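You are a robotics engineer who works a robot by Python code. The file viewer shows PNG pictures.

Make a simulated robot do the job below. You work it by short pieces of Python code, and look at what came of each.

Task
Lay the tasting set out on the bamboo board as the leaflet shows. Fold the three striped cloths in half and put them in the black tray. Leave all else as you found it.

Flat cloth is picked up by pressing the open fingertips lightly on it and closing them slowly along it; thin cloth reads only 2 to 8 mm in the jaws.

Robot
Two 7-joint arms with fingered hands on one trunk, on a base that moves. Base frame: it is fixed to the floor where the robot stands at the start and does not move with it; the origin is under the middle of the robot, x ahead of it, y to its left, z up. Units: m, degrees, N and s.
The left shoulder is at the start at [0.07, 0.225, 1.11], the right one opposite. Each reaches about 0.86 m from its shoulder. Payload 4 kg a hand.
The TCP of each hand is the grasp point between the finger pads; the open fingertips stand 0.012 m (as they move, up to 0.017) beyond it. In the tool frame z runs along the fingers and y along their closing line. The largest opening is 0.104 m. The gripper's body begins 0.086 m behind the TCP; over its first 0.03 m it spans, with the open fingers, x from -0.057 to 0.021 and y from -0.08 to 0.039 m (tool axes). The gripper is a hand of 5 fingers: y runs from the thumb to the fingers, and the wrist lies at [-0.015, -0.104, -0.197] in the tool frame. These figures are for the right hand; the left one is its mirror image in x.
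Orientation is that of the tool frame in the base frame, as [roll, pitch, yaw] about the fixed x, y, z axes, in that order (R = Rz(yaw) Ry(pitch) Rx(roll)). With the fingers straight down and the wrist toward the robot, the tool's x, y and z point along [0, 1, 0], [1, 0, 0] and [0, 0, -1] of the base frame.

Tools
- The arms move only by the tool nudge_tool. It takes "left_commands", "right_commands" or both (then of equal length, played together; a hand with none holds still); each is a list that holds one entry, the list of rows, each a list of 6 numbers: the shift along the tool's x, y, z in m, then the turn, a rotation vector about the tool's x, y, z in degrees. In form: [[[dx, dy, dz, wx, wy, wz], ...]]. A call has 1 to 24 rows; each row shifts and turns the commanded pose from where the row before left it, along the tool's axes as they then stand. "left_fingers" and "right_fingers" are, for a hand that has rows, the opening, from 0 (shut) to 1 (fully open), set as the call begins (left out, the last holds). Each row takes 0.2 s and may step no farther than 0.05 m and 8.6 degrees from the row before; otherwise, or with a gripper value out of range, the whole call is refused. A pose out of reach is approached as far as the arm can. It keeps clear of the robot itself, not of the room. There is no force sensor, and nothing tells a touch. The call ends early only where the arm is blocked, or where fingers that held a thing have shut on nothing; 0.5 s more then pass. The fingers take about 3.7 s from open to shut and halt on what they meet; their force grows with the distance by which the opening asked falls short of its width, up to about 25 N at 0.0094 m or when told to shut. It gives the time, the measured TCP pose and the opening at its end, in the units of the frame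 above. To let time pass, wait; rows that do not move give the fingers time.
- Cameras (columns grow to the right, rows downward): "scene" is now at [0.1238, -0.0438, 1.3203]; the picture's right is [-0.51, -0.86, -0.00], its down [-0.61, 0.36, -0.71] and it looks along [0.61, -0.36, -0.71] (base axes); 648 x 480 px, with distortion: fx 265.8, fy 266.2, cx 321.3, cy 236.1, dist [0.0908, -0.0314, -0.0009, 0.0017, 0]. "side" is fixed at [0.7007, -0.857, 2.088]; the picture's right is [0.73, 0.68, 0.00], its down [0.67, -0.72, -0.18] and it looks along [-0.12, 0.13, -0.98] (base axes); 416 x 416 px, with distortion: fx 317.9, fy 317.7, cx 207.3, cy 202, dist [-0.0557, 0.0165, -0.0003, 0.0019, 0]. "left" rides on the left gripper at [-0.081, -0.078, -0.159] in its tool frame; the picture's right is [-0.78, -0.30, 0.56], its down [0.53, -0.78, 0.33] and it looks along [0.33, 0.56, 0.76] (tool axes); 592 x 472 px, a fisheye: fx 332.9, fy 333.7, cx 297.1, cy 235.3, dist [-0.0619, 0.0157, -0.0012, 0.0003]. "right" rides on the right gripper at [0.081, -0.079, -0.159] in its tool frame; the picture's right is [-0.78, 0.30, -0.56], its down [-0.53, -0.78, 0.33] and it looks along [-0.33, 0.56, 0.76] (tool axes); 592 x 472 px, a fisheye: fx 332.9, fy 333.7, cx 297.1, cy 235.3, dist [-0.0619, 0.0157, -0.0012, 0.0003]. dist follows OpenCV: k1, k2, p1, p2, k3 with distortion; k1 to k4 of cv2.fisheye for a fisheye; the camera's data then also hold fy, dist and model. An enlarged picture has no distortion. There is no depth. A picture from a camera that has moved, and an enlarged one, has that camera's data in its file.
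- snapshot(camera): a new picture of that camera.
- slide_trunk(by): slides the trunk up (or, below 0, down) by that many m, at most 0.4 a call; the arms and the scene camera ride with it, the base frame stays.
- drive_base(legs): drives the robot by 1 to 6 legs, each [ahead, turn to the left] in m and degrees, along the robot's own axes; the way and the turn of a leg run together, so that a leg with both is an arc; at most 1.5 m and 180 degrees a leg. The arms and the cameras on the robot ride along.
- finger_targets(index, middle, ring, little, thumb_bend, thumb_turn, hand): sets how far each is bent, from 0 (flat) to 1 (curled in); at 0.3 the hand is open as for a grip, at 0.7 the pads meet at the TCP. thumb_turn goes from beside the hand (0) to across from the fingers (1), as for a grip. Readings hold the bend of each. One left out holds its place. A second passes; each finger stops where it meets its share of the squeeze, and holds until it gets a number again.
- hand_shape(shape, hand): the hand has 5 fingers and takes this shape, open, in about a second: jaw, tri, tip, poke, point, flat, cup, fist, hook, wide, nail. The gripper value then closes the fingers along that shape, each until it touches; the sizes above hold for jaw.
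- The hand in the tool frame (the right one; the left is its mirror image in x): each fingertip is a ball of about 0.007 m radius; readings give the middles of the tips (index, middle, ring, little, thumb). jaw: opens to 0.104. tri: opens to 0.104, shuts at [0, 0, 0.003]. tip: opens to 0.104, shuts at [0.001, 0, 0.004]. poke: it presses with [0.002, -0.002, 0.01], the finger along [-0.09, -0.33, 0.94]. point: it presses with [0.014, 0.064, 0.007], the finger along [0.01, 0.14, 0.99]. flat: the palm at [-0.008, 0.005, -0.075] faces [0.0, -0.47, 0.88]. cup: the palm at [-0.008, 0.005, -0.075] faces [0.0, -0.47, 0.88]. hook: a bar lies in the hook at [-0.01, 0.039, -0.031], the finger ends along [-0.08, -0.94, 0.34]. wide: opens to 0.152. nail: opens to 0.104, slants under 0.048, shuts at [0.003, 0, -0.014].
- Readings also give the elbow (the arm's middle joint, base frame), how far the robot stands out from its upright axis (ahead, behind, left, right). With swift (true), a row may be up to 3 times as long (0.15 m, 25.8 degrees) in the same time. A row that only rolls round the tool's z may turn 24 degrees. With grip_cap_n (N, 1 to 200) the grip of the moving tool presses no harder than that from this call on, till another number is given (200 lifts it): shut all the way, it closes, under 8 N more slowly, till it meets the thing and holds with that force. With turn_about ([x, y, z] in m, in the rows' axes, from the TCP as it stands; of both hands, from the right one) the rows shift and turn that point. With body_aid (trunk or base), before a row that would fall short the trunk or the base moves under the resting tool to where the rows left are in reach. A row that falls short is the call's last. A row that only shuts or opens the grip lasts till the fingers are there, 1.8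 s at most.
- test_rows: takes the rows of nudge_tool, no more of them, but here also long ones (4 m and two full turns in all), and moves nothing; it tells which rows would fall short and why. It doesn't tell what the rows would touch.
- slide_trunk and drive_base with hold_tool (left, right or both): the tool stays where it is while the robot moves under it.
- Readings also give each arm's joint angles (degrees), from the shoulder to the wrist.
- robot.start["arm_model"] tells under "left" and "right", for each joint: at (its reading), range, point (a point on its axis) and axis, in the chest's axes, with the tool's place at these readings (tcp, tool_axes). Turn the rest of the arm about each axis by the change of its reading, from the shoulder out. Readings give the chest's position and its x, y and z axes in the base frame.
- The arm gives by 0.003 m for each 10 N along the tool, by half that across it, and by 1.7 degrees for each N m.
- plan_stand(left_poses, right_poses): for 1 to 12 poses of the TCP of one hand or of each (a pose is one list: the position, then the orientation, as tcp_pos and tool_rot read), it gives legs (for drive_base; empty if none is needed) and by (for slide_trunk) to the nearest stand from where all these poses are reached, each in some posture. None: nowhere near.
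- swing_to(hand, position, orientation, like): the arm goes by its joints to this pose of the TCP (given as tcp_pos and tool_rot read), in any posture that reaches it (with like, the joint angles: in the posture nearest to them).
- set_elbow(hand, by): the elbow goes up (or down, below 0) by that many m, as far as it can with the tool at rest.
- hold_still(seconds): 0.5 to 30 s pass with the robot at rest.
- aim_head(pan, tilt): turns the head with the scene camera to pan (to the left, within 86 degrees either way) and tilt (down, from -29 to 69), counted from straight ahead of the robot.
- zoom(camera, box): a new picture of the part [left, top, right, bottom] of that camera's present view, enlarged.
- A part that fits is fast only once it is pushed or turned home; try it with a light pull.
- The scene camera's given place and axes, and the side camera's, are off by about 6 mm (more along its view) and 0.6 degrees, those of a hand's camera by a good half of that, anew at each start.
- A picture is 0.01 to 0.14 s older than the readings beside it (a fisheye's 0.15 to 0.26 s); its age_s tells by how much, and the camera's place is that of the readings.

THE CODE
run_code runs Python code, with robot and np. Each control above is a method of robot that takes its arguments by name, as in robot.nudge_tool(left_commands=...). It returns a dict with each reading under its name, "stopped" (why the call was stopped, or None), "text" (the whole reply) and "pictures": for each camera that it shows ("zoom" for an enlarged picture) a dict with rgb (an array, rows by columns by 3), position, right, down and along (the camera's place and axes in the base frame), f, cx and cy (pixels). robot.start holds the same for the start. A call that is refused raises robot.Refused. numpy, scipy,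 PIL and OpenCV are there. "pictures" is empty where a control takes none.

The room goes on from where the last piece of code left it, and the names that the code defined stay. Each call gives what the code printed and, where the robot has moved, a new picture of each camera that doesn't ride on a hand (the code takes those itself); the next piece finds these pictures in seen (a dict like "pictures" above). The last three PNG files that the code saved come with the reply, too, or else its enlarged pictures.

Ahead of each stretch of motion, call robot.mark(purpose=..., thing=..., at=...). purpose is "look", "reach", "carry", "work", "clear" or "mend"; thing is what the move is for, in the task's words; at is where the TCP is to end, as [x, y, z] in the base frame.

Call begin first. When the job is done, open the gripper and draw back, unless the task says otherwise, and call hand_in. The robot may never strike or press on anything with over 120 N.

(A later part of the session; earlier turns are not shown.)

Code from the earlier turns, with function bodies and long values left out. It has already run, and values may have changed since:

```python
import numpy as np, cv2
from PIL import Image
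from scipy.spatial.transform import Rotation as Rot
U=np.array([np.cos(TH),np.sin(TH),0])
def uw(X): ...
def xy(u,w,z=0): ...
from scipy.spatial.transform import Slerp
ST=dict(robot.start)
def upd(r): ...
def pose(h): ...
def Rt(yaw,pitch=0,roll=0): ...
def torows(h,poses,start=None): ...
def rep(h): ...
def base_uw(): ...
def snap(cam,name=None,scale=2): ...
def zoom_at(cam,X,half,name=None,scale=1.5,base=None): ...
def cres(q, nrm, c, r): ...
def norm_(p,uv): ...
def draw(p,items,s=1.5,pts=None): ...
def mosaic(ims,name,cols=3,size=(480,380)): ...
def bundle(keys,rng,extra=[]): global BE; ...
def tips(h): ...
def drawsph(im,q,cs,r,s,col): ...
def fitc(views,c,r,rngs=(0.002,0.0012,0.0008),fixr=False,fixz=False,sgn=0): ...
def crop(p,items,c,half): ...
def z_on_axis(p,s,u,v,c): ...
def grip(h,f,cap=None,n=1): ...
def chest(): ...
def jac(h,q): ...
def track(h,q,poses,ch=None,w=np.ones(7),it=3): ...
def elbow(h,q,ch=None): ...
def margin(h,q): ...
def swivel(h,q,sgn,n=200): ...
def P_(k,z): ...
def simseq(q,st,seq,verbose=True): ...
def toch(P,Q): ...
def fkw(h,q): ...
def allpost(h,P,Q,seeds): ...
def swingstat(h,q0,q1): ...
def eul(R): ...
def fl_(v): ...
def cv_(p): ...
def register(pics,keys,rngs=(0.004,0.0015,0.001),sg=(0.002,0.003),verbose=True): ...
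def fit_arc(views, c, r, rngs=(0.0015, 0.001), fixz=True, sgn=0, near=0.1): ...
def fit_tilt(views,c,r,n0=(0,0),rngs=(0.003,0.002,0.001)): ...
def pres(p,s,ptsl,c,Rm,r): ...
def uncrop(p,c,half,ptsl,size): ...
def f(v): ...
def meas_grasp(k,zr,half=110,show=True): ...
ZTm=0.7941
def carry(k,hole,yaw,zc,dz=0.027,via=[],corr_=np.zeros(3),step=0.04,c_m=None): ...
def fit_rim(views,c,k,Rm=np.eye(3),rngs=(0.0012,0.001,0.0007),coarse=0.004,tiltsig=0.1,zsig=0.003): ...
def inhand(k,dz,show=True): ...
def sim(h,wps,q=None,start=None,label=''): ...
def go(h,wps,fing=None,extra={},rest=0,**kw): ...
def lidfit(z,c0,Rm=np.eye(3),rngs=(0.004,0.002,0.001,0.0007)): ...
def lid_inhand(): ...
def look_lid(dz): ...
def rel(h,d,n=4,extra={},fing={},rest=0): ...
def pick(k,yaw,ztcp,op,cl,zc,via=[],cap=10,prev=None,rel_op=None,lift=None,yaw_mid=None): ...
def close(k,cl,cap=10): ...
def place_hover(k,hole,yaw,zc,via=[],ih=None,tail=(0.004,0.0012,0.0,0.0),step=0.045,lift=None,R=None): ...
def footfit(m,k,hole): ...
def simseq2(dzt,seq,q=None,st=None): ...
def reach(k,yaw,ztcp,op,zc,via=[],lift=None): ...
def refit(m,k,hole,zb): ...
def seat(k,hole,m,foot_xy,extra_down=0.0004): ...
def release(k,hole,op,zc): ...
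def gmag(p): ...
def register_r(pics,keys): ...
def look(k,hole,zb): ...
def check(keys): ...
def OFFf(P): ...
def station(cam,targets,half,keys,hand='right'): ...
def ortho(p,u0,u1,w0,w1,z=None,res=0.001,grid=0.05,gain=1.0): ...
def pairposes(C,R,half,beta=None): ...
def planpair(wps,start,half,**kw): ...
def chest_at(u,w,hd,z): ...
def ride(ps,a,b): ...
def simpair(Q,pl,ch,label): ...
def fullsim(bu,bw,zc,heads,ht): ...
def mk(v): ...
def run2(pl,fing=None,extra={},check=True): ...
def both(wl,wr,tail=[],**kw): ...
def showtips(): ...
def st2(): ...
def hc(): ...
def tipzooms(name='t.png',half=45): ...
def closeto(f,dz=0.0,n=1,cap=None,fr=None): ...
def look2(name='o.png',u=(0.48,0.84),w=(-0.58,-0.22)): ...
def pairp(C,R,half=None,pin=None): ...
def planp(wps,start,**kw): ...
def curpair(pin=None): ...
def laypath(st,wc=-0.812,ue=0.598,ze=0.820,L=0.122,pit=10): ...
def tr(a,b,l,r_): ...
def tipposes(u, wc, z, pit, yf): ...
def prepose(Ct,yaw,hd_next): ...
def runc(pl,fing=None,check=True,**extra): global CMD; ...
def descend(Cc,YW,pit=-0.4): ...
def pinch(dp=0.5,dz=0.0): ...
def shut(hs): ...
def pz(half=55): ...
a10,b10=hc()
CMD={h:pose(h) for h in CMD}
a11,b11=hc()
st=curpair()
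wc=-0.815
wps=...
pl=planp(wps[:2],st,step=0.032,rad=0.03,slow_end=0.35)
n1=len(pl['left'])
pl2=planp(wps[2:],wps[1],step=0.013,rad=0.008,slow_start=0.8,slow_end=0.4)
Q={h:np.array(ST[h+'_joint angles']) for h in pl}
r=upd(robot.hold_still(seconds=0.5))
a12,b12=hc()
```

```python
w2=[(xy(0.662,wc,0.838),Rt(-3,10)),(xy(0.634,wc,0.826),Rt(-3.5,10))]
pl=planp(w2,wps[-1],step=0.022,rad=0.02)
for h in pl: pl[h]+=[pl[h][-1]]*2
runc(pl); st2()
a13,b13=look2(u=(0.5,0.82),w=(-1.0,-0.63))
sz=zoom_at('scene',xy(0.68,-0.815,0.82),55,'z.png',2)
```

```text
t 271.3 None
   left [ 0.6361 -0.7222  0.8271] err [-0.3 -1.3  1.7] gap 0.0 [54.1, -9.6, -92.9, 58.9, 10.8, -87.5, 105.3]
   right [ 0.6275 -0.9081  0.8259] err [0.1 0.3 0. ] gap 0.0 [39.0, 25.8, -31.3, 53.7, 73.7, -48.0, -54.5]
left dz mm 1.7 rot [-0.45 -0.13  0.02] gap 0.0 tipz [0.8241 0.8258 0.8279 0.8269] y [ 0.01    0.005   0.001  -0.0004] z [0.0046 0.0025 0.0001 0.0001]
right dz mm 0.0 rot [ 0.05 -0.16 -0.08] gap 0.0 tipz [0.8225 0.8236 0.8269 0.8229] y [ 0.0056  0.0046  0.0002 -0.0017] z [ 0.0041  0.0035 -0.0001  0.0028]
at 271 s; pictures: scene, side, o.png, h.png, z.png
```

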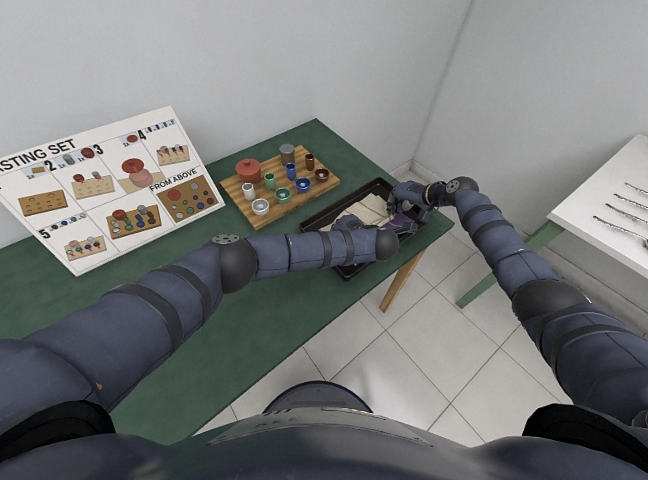

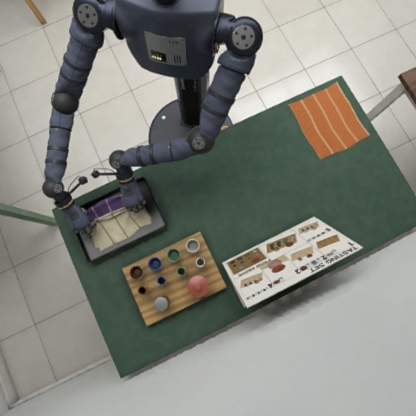

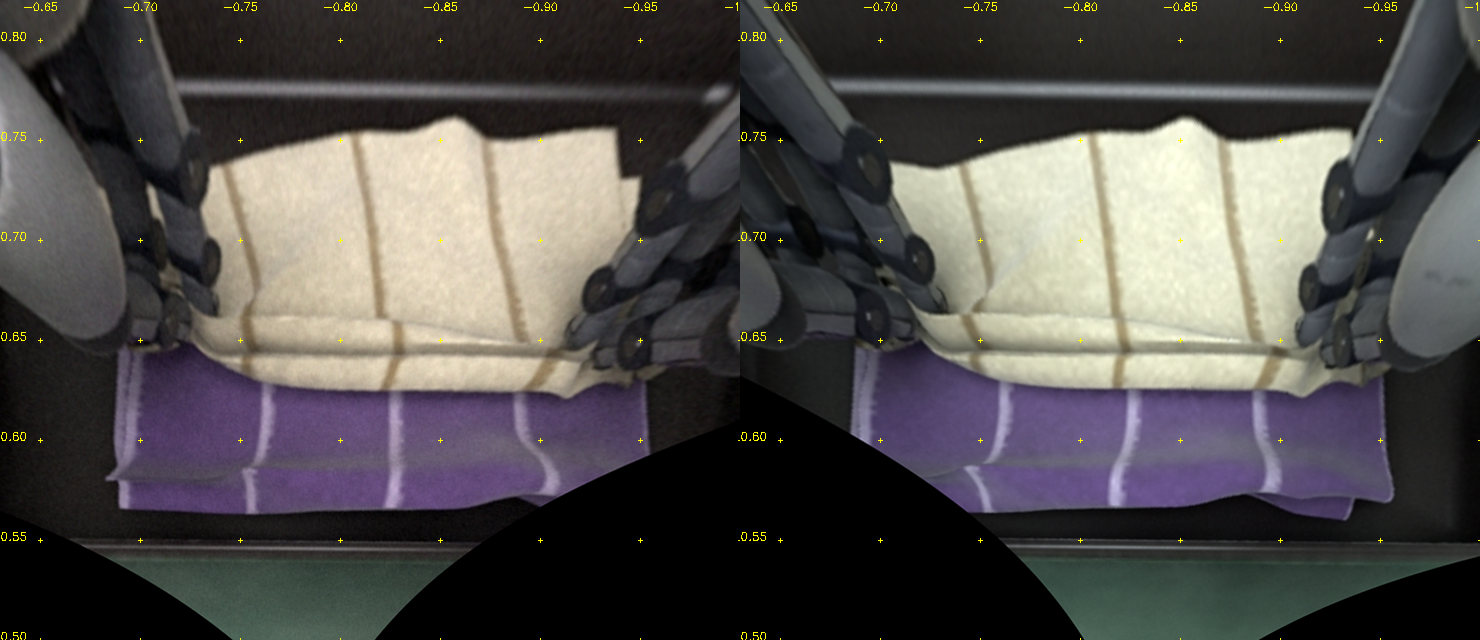

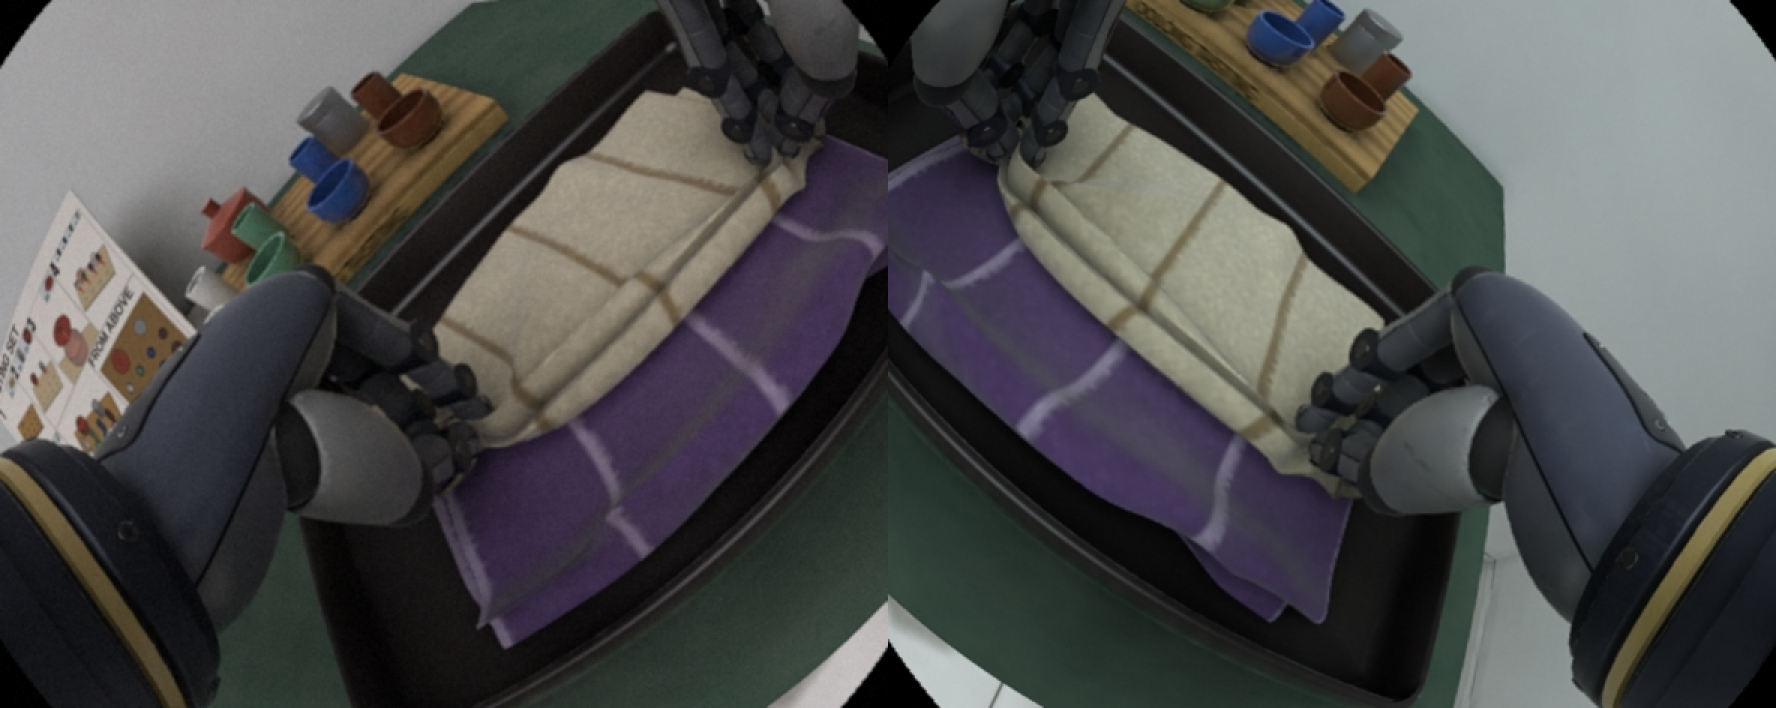

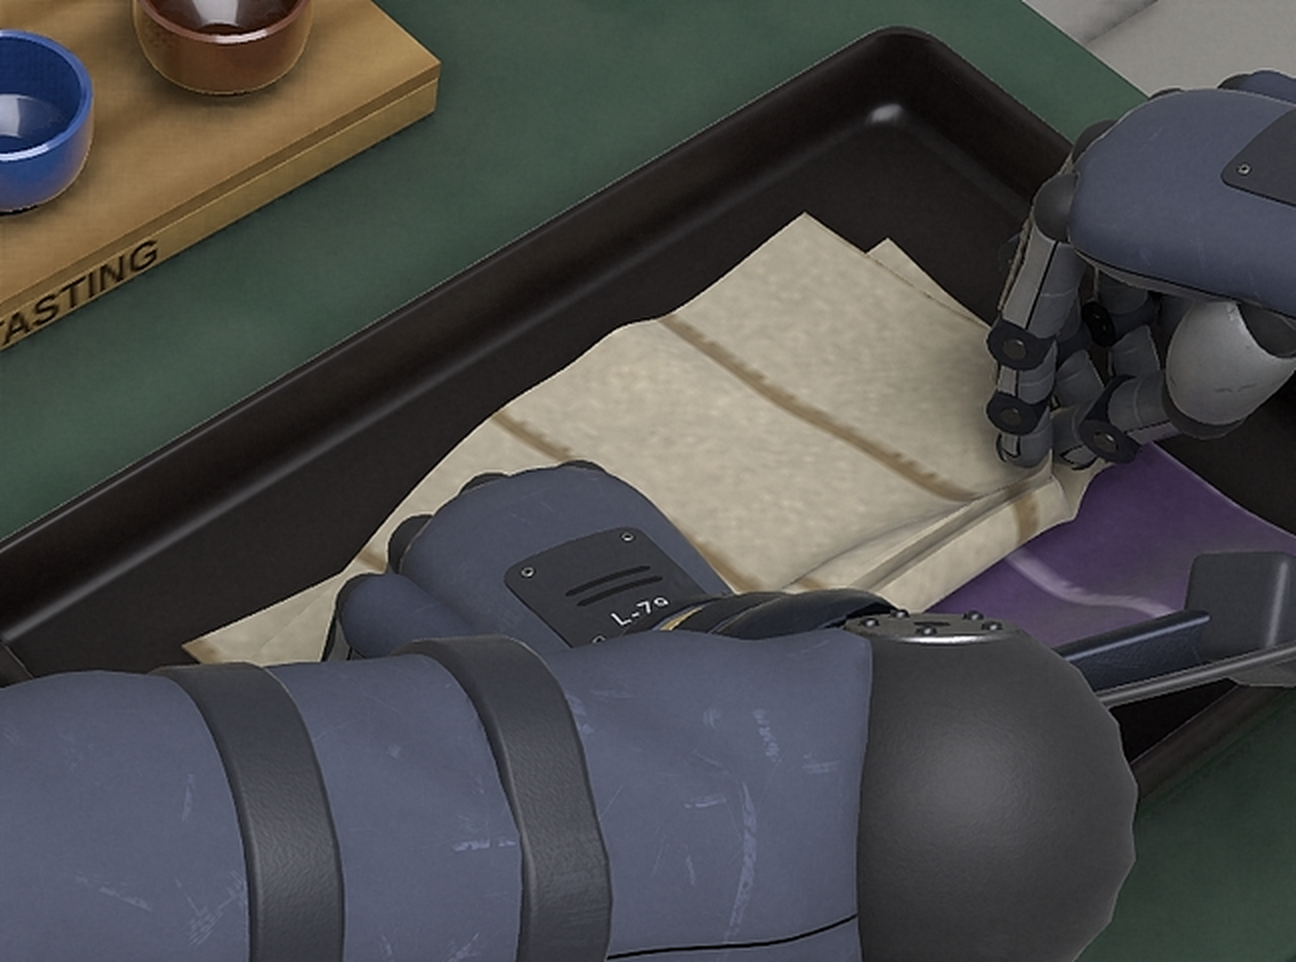

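```python
dz_=zoom_at('side',xy(0.68,-0.815,0.81),45,'z2.png',2)
Image.fromarray(ortho(dz_,0.52,0.80,-1.0,-0.63,z=0.803,res=0.0003,gain=1.2)).save('o.png')
pz(80)
```

```text
at 271 s; pictures: z2.png, o.png, t.png
```

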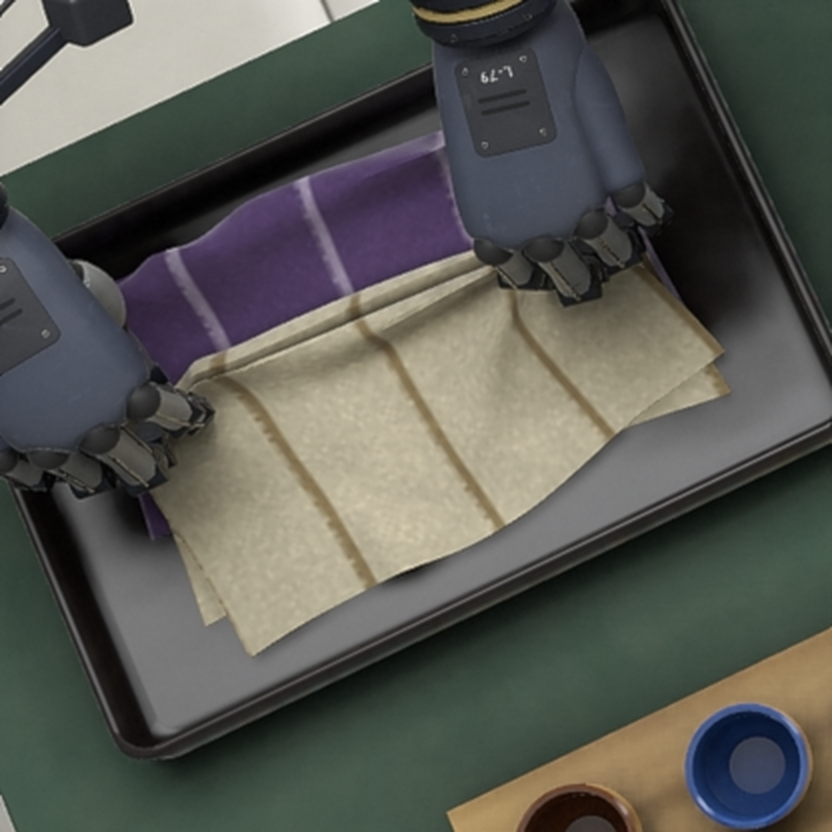

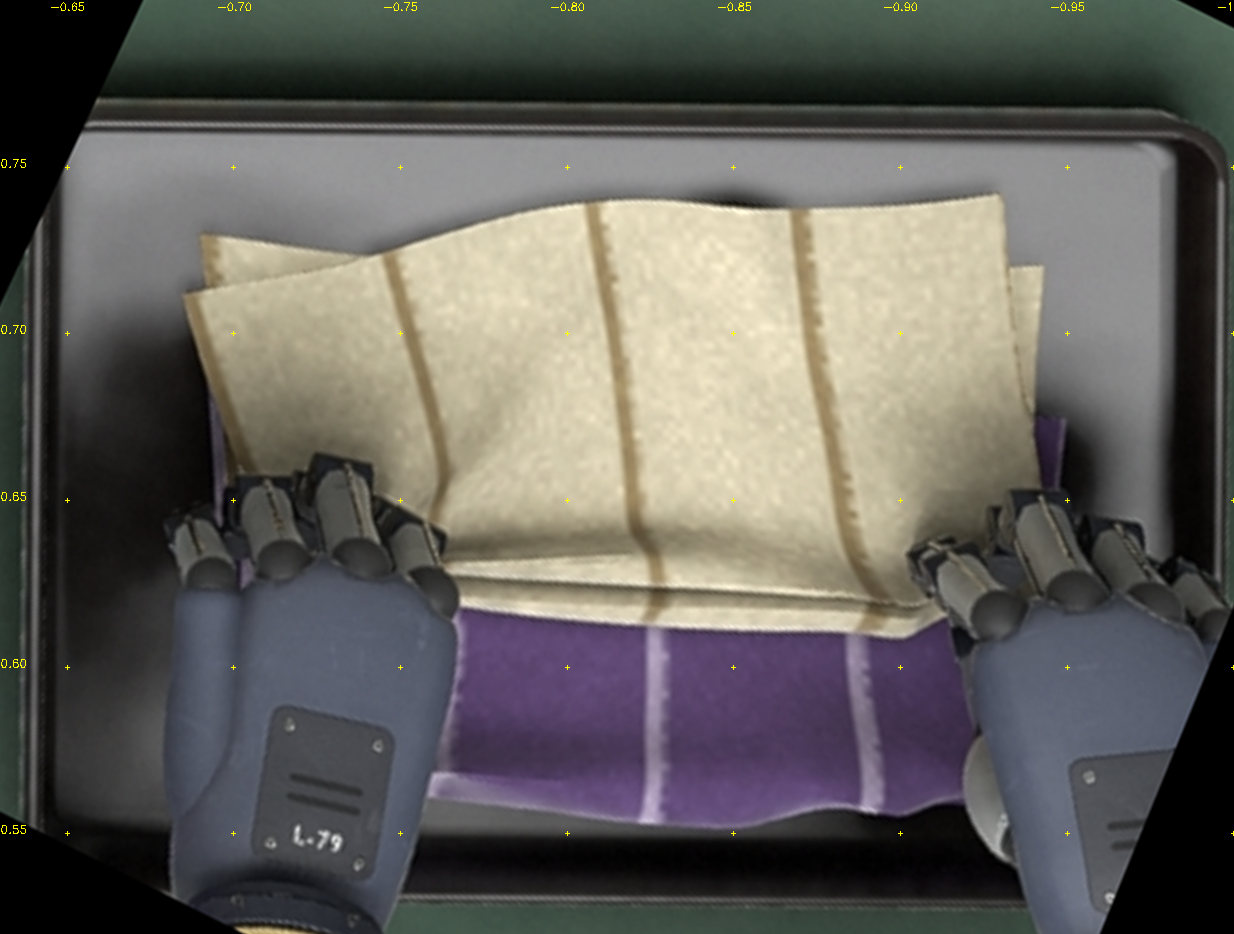

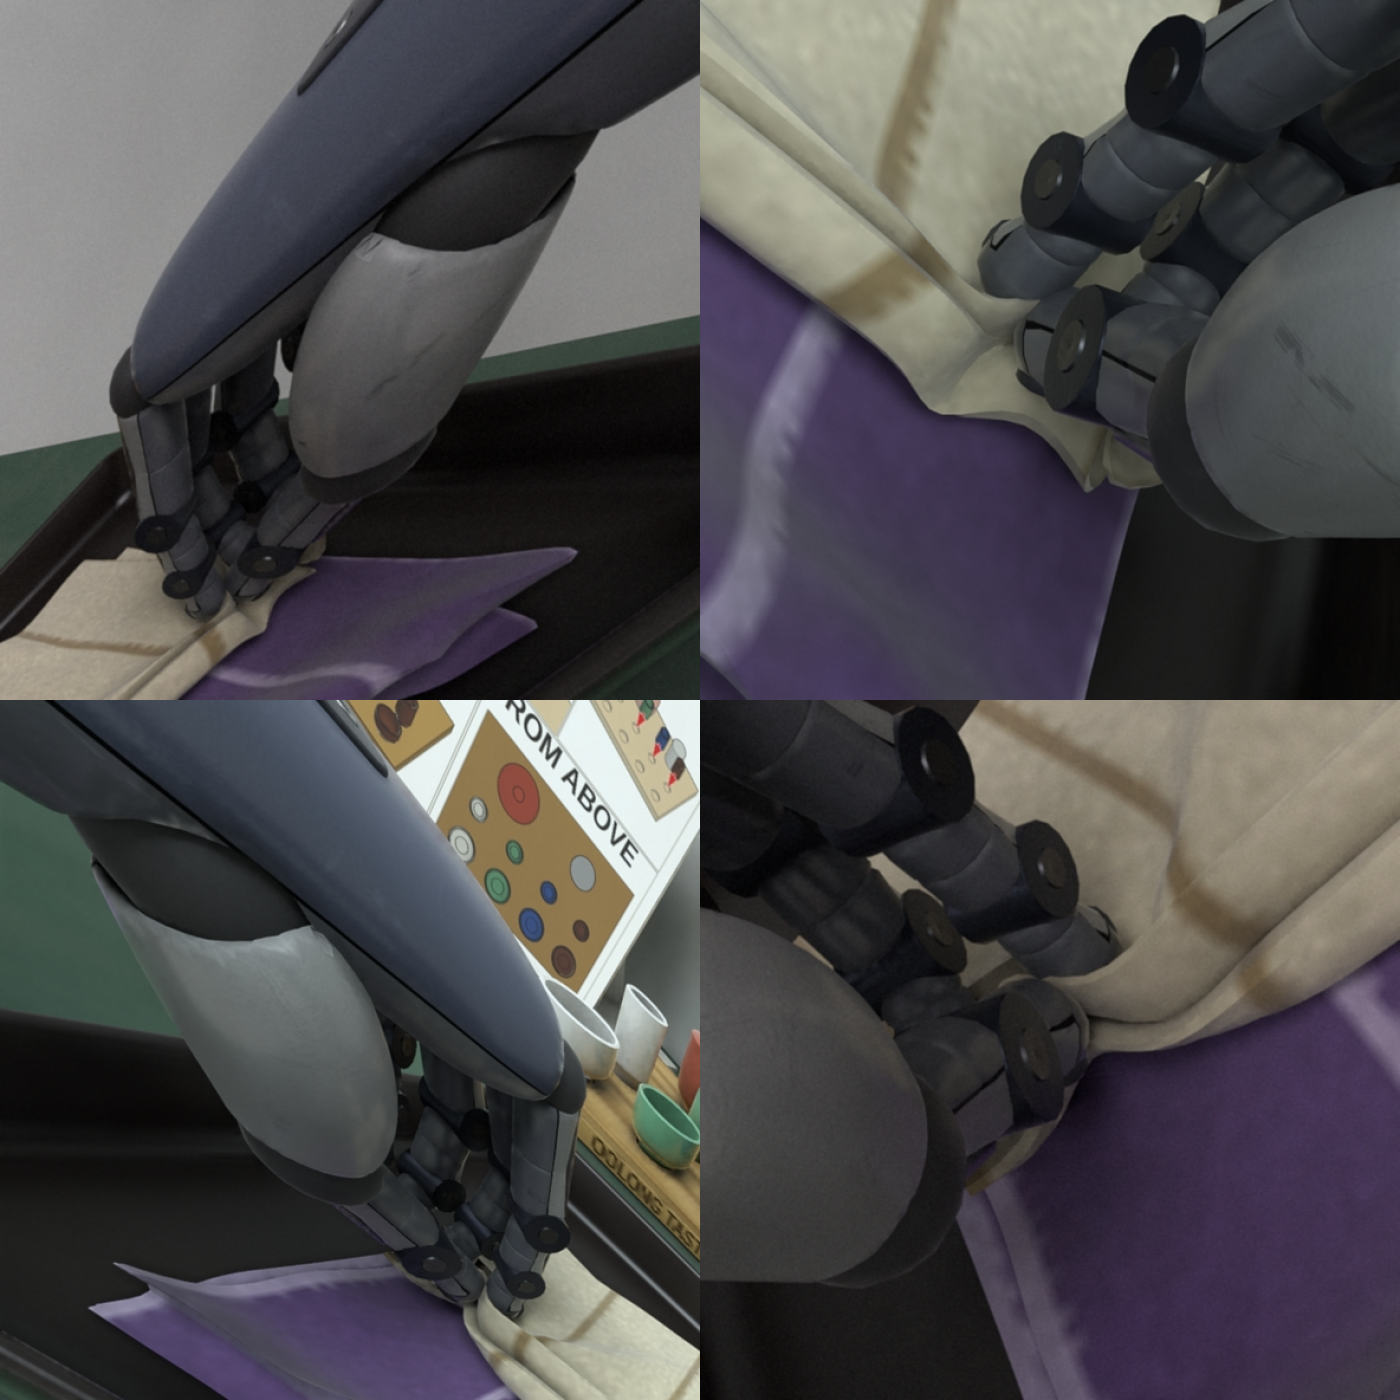

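```python
qr,Qr=CMD['right']
runc({'right':[(qr-U*d+np.array([0,0,z]),Qr) for d,z in ((0.004,0.001),(0.01,0.002),(0.016,0.002),(0.02,0.002),(0.021,0.002))]})
robot.mark(purpose='clear',thing='cream striped cloth',at=[float(x) for x in xy(0.625,-0.815,0.83)])
pl={}
ql,Ql=CMD['left']; qr,Qr=CMD['right']
Ql2=Ql@Rot.from_euler('x',8,degrees=True).as_matrix(); Qr2=Qr@Rot.from_euler('x',6,degrees=True).as_matrix()
fr=(0.1,0.25,0.45,0.65,0.85,1,1,1)
sl=Slerp([0,1],Rot.from_matrix([Ql,Ql2])); sr=Slerp([0,1],Rot.from_matrix([Qr,Qr2]))
pl={'left':[(ql+[0,0,-0.001*f],sl(f).as_matrix()) for f in fr],'right':[(qr+[0,0,0.004*f],sr(f).as_matrix()) for f in fr]}
runc(pl,0.4); st2()
a13,b13=look2(u=(0.5,0.82),w=(-1.0,-0.63))
def topv(name='o2.png'):
    d=zoom_at('side',xy(0.66,-0.815,0.81),47,None,2)
    Image.fromarray(ortho(d,0.52,0.80,-1.01,-0.62,z=0.806,res=0.0003,gain=1.2)).save(name); return d
topv('o.png'); pz(80)
```

```text
t 272.6 None
   right [ 0.6071 -0.9078  0.8272] err [ 0.6  0.6 -0.7] gap 0.0 [35.9, 28.8, -30.5, 58.8, 74.0, -48.5, -53.0]
t 274.3 None
   left [ 0.6364 -0.7211  0.8242] err [ 0.  -0.2 -0.2] gap 0.042 [54.6, -8.5, -88.1, 58.1, 17.0, -85.2, 100.3]
   right [ 0.6065 -0.9093  0.8313] err [ 0.  -0.9 -0.6] gap 0.0393 [39.5, 28.5, -33.9, 58.0, 68.7, -52.7, -46.4]
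left dz mm -0.2 rot [-0.34  0.08 -0.26] gap 0.042 tipz [0.8212 0.8215 0.8264 0.8203] y [ 0.0277  0.0281  0.0289 -0.0282] z [ 0.0039  0.0041 -0.0002  0.0028]
right dz mm -0.6 rot [ 0.05  0.23 -0.04] gap 0.0393 tipz [0.8291 0.8298 0.8328 0.8257] y [ 0.0276  0.0281  0.0272 -0.0295] z [0.0039 0.0037 0.001  0.0037]
at 274 s; pictures: scene, side, h.png, o.png, t.png
```

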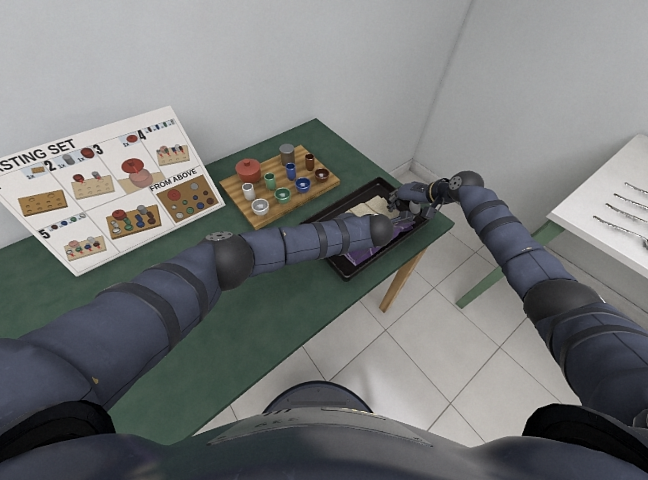

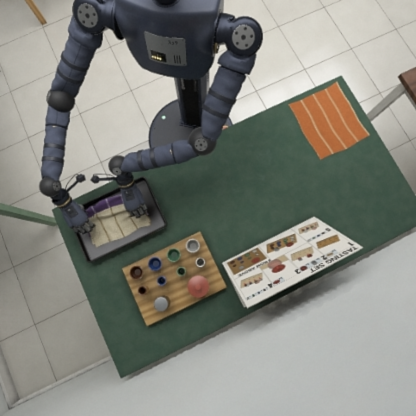

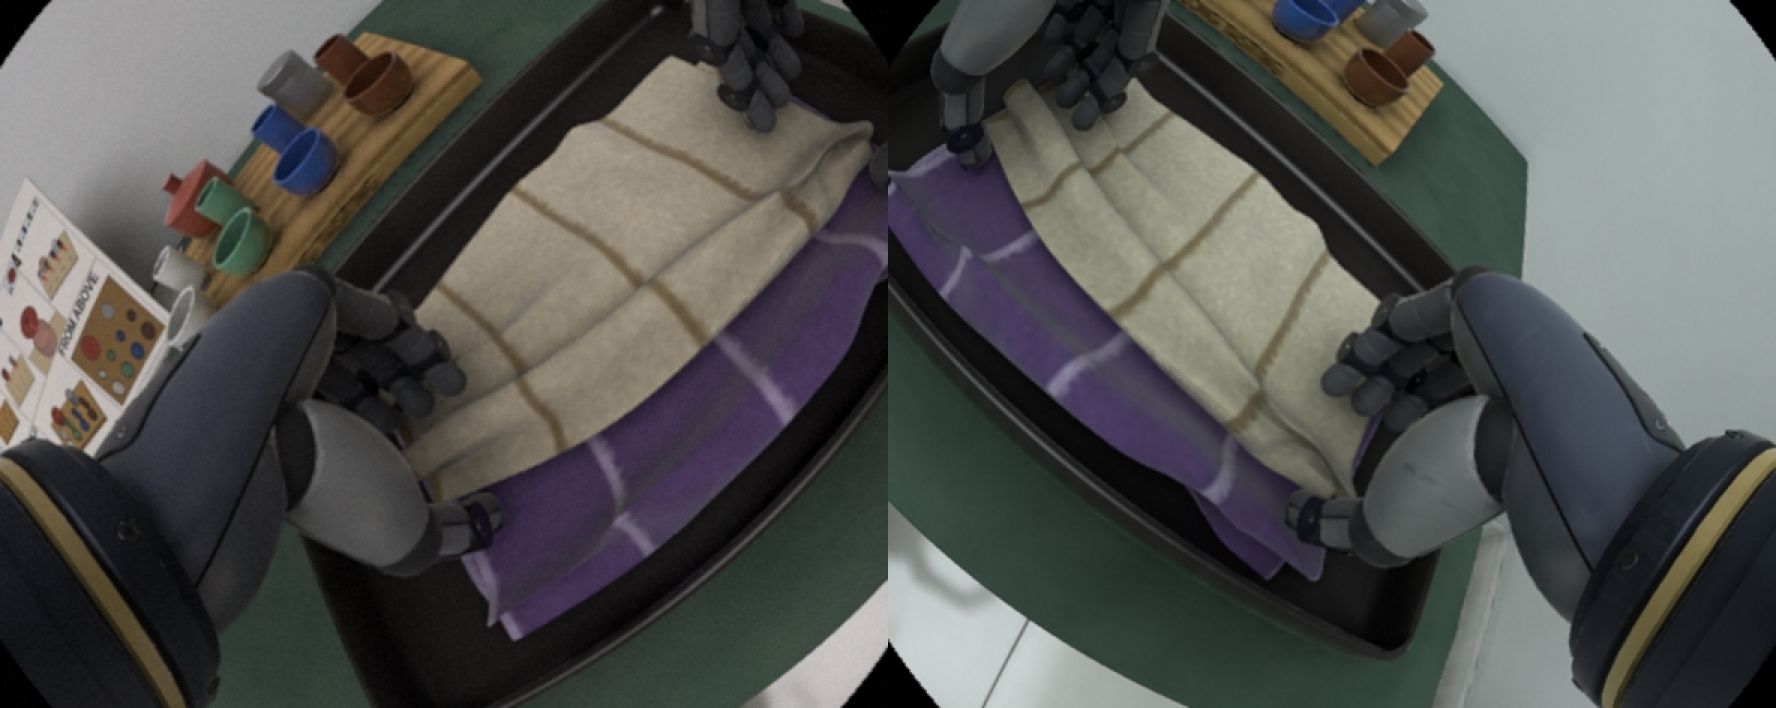

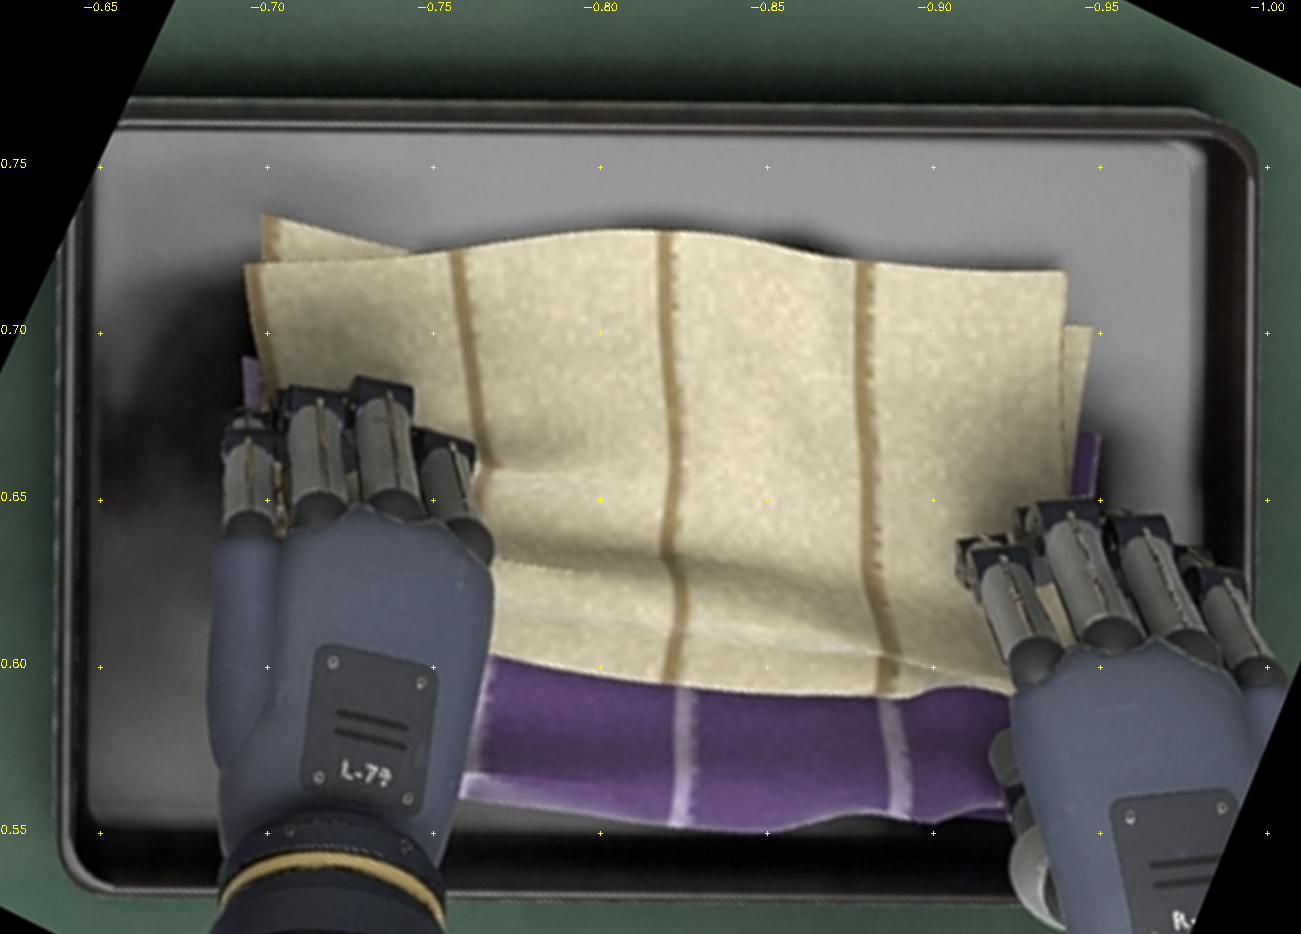

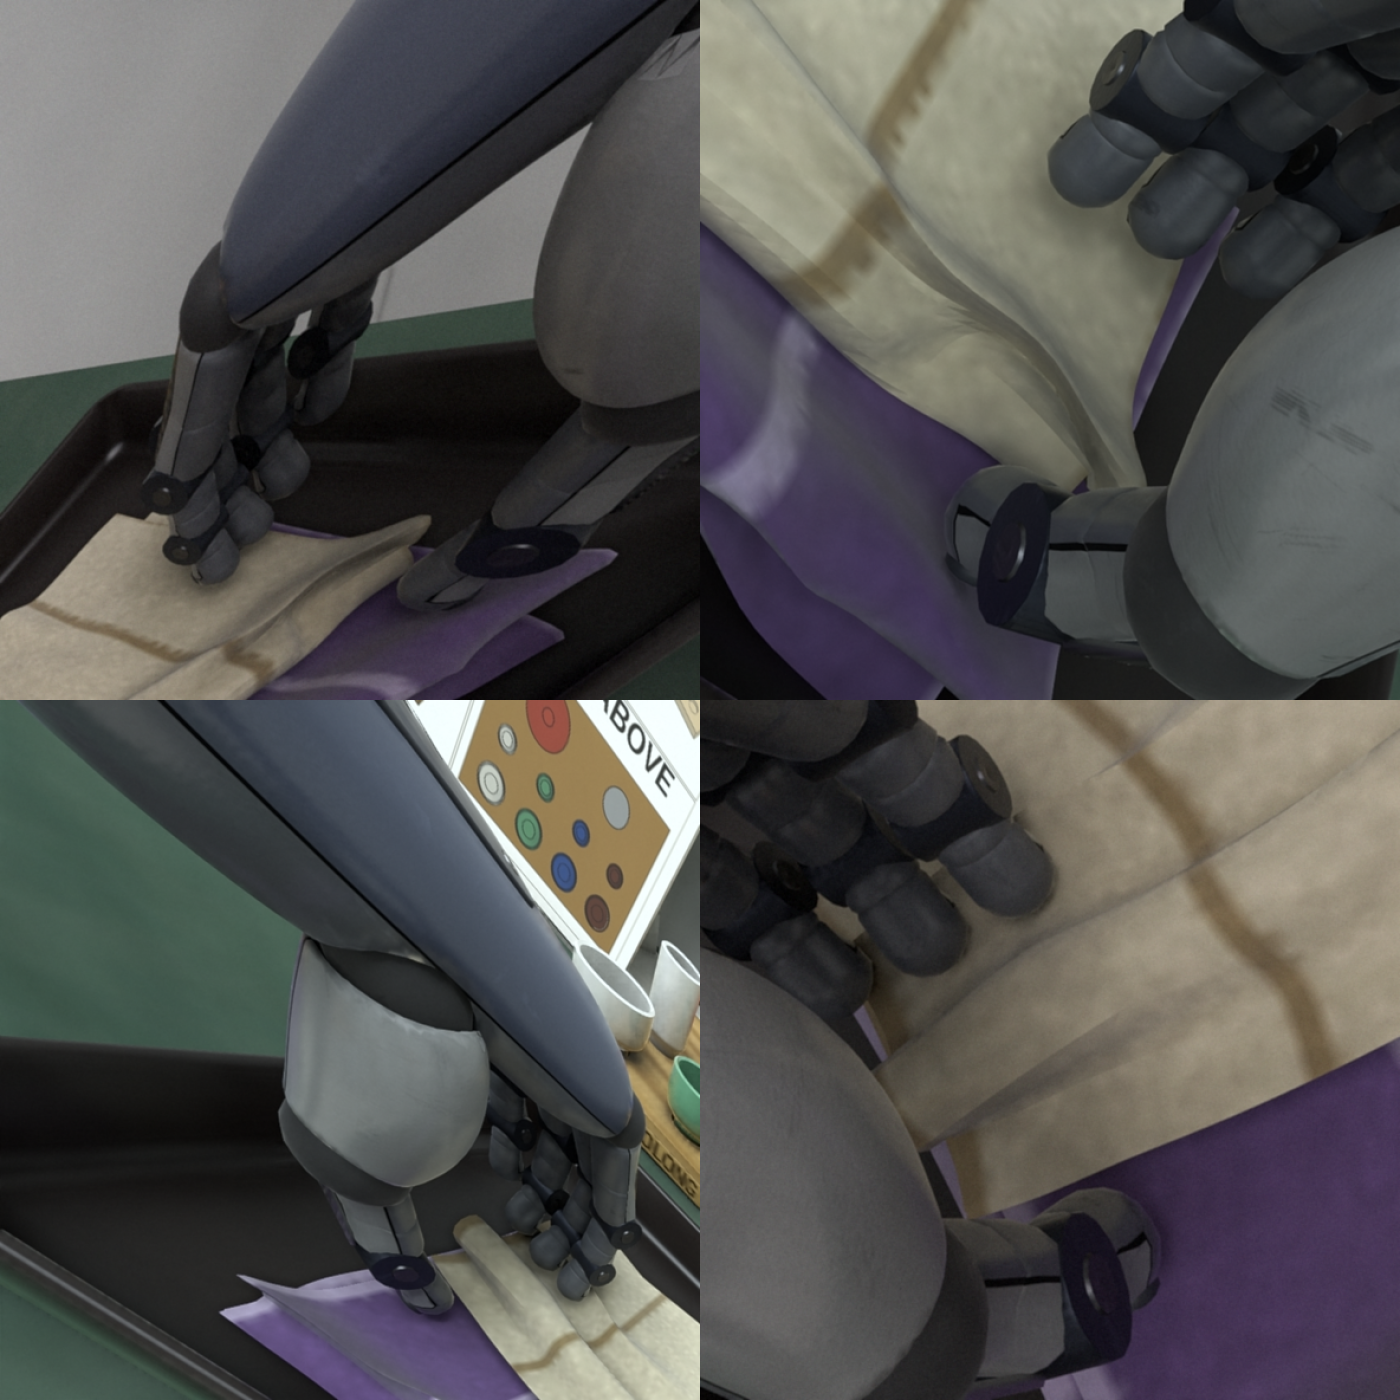

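```python
HALF=0.094
def curp0():
    (a,Ra),(b,Rb)=CMD['left'],CMD['right']; return (a+b)/2,Rot.from_matrix([Ra,Rb]).mean().as_matrix()
bu,bw,hd=base_uw(); ch=chest(); Co=xy(0.665,0.188,0.811)
for hn in (30,34,38):
  for rel_b,rel_y in ((6,-22),):
    Q={h:np.array(ST[h+'_joint angles']) for h in ('left','right')}
    C0,R0=curp0(); Cu=C0+[0,0,0.05]
    bb=np.radians(hd+rel_b); Cp=xy(bu+0.48*np.cos(bb),bw+0.48*np.sin(bb),0.90); Rp=Rt(hd+rel_y)
    pl=planpair([(Cu,Rt(-6,0)),(Cp,Rp)],(C0,R0),HALF,step=0.04,astep=7); simpair(Q,pl,ch,f'{hn} in {uw(Cp).round(2)}')
    c2=chest_at(bu,bw,hn,ch[0][2]); st=ride((Cp,Rp),ch,c2)
    simpair(Q,planpair([(Co+[0,0,0.06],Rt(0)),(Co,None),(Co-U*0.03,Rt(0,4))],st,HALF),c2,'  down')
    bb=np.radians(hn+10); Cl=xy(bu+0.53*np.cos(bb),bw+0.53*np.sin(bb),0.995); Rl=Rt(hn-25,7)
    simpair(Q,planpair([(Co-U*0.03+[0,0,0.15],Rt(0,5)),(Cl,Rl)],(Co-U*0.03,Rt(0,4)),HALF),c2,'  lift')
    c3=chest_at(bu,bw,-38,ch[0][2]); st=ride((Cl,Rl),c2,c3); print('   after turn',uw(st[0]).round(3))
    simpair(Q,planpair(laypath(st,ue=0.61),st,HALF),c3,'  lay')
```

```text
30 in [ 0.65 -0.57  0.9 ] l err 0.0000 [ 66.  49. -93. 108.  42. -45.  44.] el [ 0.75 -0.13  1.19] margin j2 16
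30 in [ 0.65 -0.57  0.9 ] r err 0.0001 [  18.   11.  -50.  115.  -12. -101.   59.] el [ 0.23 -0.64  0.97] margin j6 14
  down l err 0.0002 [ 57.  45. -84.  55. 118. -30. -56.] el [0.27 0.21 1.15] margin j4 38
  down r err 0.0001 [ 45. -23. -77.  42.  -2. -79.  93.] el [ 0.53 -0.24  1.08] margin j2 0
  lift l err 0.0000 [ 83.  56. -99. 108.  58. -37.  31.] el [0.24 0.24 1.25] margin j4 36
  lift r err 0.0000 [  49.    9.  -69.  111.    5. -115.   80.] el [ 0.66 -0.38  1.07] margin j6 0
   after turn [ 0.717 -0.563  0.995]
  lay l err 0.0000 [  58.  -14. -104.   58.   22.  -89.  115.] el [ 0.59 -0.42  1.11] margin j2 9
  lay r err 0.0085 [ 42.  34. -48.  56.  91. -42. -58.] el [ 0.22 -0.79  1.08] margin j6 3
34 in [ 0.65 -0.57  0.9 ] l err 0.0000 [ 66.  49. -93. 108.  42. -45.  44.] el [ 0.75 -0.13  1.19] margin j2 16
34 in [ 0.65 -0.57  0.9 ] r err 0.0001 [  18.   11.  -50.  115.  -12. -101.   59.] el [ 0.23 -0.64  0.97] margin j6 14
  down l err 0.0002 [ 58.  38. -83.  50. 116. -33. -57.] el [0.27 0.2  1.14] margin j4 38
  down r err 0.0000 [ 35. -22. -54.  49. -24. -80.  83.] el [ 0.51 -0.25  1.04] margin j2 1
  lift l err 0.0001 [  84.   56. -101.  108.   58.  -36.   32.] el [0.2  0.24 1.26] margin j4 36
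  lift r err 0.0000 [  30.   -1.  -52.  111.  -19. -112.   56.] el [ 0.57 -0.34  1.  ] margin j2 2
   after turn [ 0.717 -0.563  0.995]
  lay l err 0.0000 [  59.  -14. -105.   58.   23.  -89.  116.] el [ 0.59 -0.42  1.11] margin j2 9
  lay r err 0.0074 [ 35.  25. -23.  56.  72. -53. -60.] el [ 0.23 -0.76  1.04] margin j6 5
38 in [ 0.65 -0.57  0.9 ] l err 0.0000 [ 66.  49. -93. 108.  42. -45.  44.] el [ 0.75 -0.13  1.19] margin j2 16
38 in [ 0.65 -0.57  0.9 ] r err 0.0001 [  18.   11.  -50.  115.  -12. -101.   59.] el [ 0.23 -0.64  0.97] margin j6 14
  down l err 0.0004 [ 60.  31. -83.  43. 116. -36. -60.] el [0.27 0.18 1.13] margin j4 31
  down r err 0.0000 [ 33. -17. -52.  55. -24. -83.  83.] el [ 0.52 -0.25  1.03] margin j2 6
  lift l err 0.0003 [  86.   56. -104.  108.   58.  -35.   33.] el [0.16 0.24 1.26] margin j4 36
  lift r err 0.0000 [  30.   -1.  -52.  111.  -19. -112.   56.] el [ 0.57 -0.32  1.  ] margin j6 3
   after turn [ 0.717 -0.563  0.995]
  lay l err 0.0000 [  60.  -14. -106.   58.   25.  -89.  116.] el [ 0.59 -0.42  1.12] margin j2 9
  lay r err 0.0074 [ 35.  25. -23.  56.  72. -53. -60.] el [ 0.23 -0.76  1.04] margin j6 5
at 274 s; pictures: none, as the robot has not moved
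```

```python
robot.mark(purpose='reach',thing='orange striped cloth',at=[float(x) for x in Co])
bb=np.radians(hd+6); Cp=xy(bu+0.48*np.cos(bb),bw+0.48*np.sin(bb),0.90); Rp=Rt(hd-22)
C0,R0=curp0()
base=planpair([(C0+[0,0,0.062],R0),(Cp,Rp)],(C0,R0),HALF,step=0.04,astep=7,rad=0.03,slow_end=0.35)
# blend out the small differences between the hands' own poses and the pair's
p0=pairposes(C0,R0,HALF); pl={}
for h in base:
    n=len(base[h]); dp=CMD[h][0]-p0[h][0]; dr=Rot.from_matrix(p0[h][1].T@CMD[h][1]).as_rotvec()
    pl[h]=[(p+dp*(1-f),R@Rot.from_rotvec(dr*(1-f)).as_matrix()) for (p,R),f in zip(base[h],np.clip((np.arange(n)-1)/(n-3),0,1))]
print(len(pl['left']),[uw(p).round(3).tolist() for p,_ in pl['right'][:6]])
runc(pl,0.53)
r=upd(robot.drive_base(legs=[[0.0,float(38-base_uw()[2])]])); print(r['stopped'],base_uw(),ST['clock']); rep('left'); rep('right')
CMD={h:pose(h) for h in CMD}
a14,b14=hc(); s=snap('scene'); s['cam']='scene'
d=zoom_at('side',xy(0.66,0.185,0.8),50,None,2)
Image.fromarray(np.hstack([ortho(p,0.48,0.84,0.01,0.37,z=ZTm+0.003,res=0.0005,gain=1.2) for p in (a14,b14)])).save('o.png')
Image.fromarray(np.hstack([ortho(p,0.48,0.84,0.01,0.37,z=ZTm+0.003,res=0.0005,gain=1.2) for p in (s,d)])).save('o2.png')
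topv('o3.png');
```

```text
13 [[0.606, -0.908, 0.845], [0.607, -0.908, 0.87], [0.609, -0.888, 0.893], [0.601, -0.876, 0.894], [0.595, -0.846, 0.895], [0.59, -0.815, 0.895]]
t 277.5 None
   left [ 0.7368 -0.5241  0.9001] err [0.3 0.2 0.1] gap 0.0528 [66.7, 48.9, -94.2, 108.3, 41.5, -45.0, 45.1]
   right [ 0.5734 -0.6177  0.9001] err [ 0.2 -0.2  0.1] gap 0.0525 [16.0, 8.9, -47.7, 115.0, -14.2, -99.6, 56.1]
None [ 0.2461 -0.3109 38.7069] 281.3
left tcp [0.5654 0.1166 0.8998] yaw 6.8 z [-0.0002  0.0017 -1.    ] gap 0.0528 elbow [0.1814 0.225  1.186 ] q [66.5, 48.9, -94.1, 108.4, 41.4, -45.1, 45.2] t 281.3 stopped None
right tcp [ 0.6203 -0.0635  0.8999] yaw 26.7 z [-0.0008  0.0055 -1.    ] gap 0.0525 elbow [ 0.5463 -0.4072  0.968 ] q [16.0, 8.9, -47.7, 115.0, -14.2, -99.6, 56.0] t 281.3 stopped None
at 281 s; pictures: scene, side, o.png, o2.png, o3.png
```

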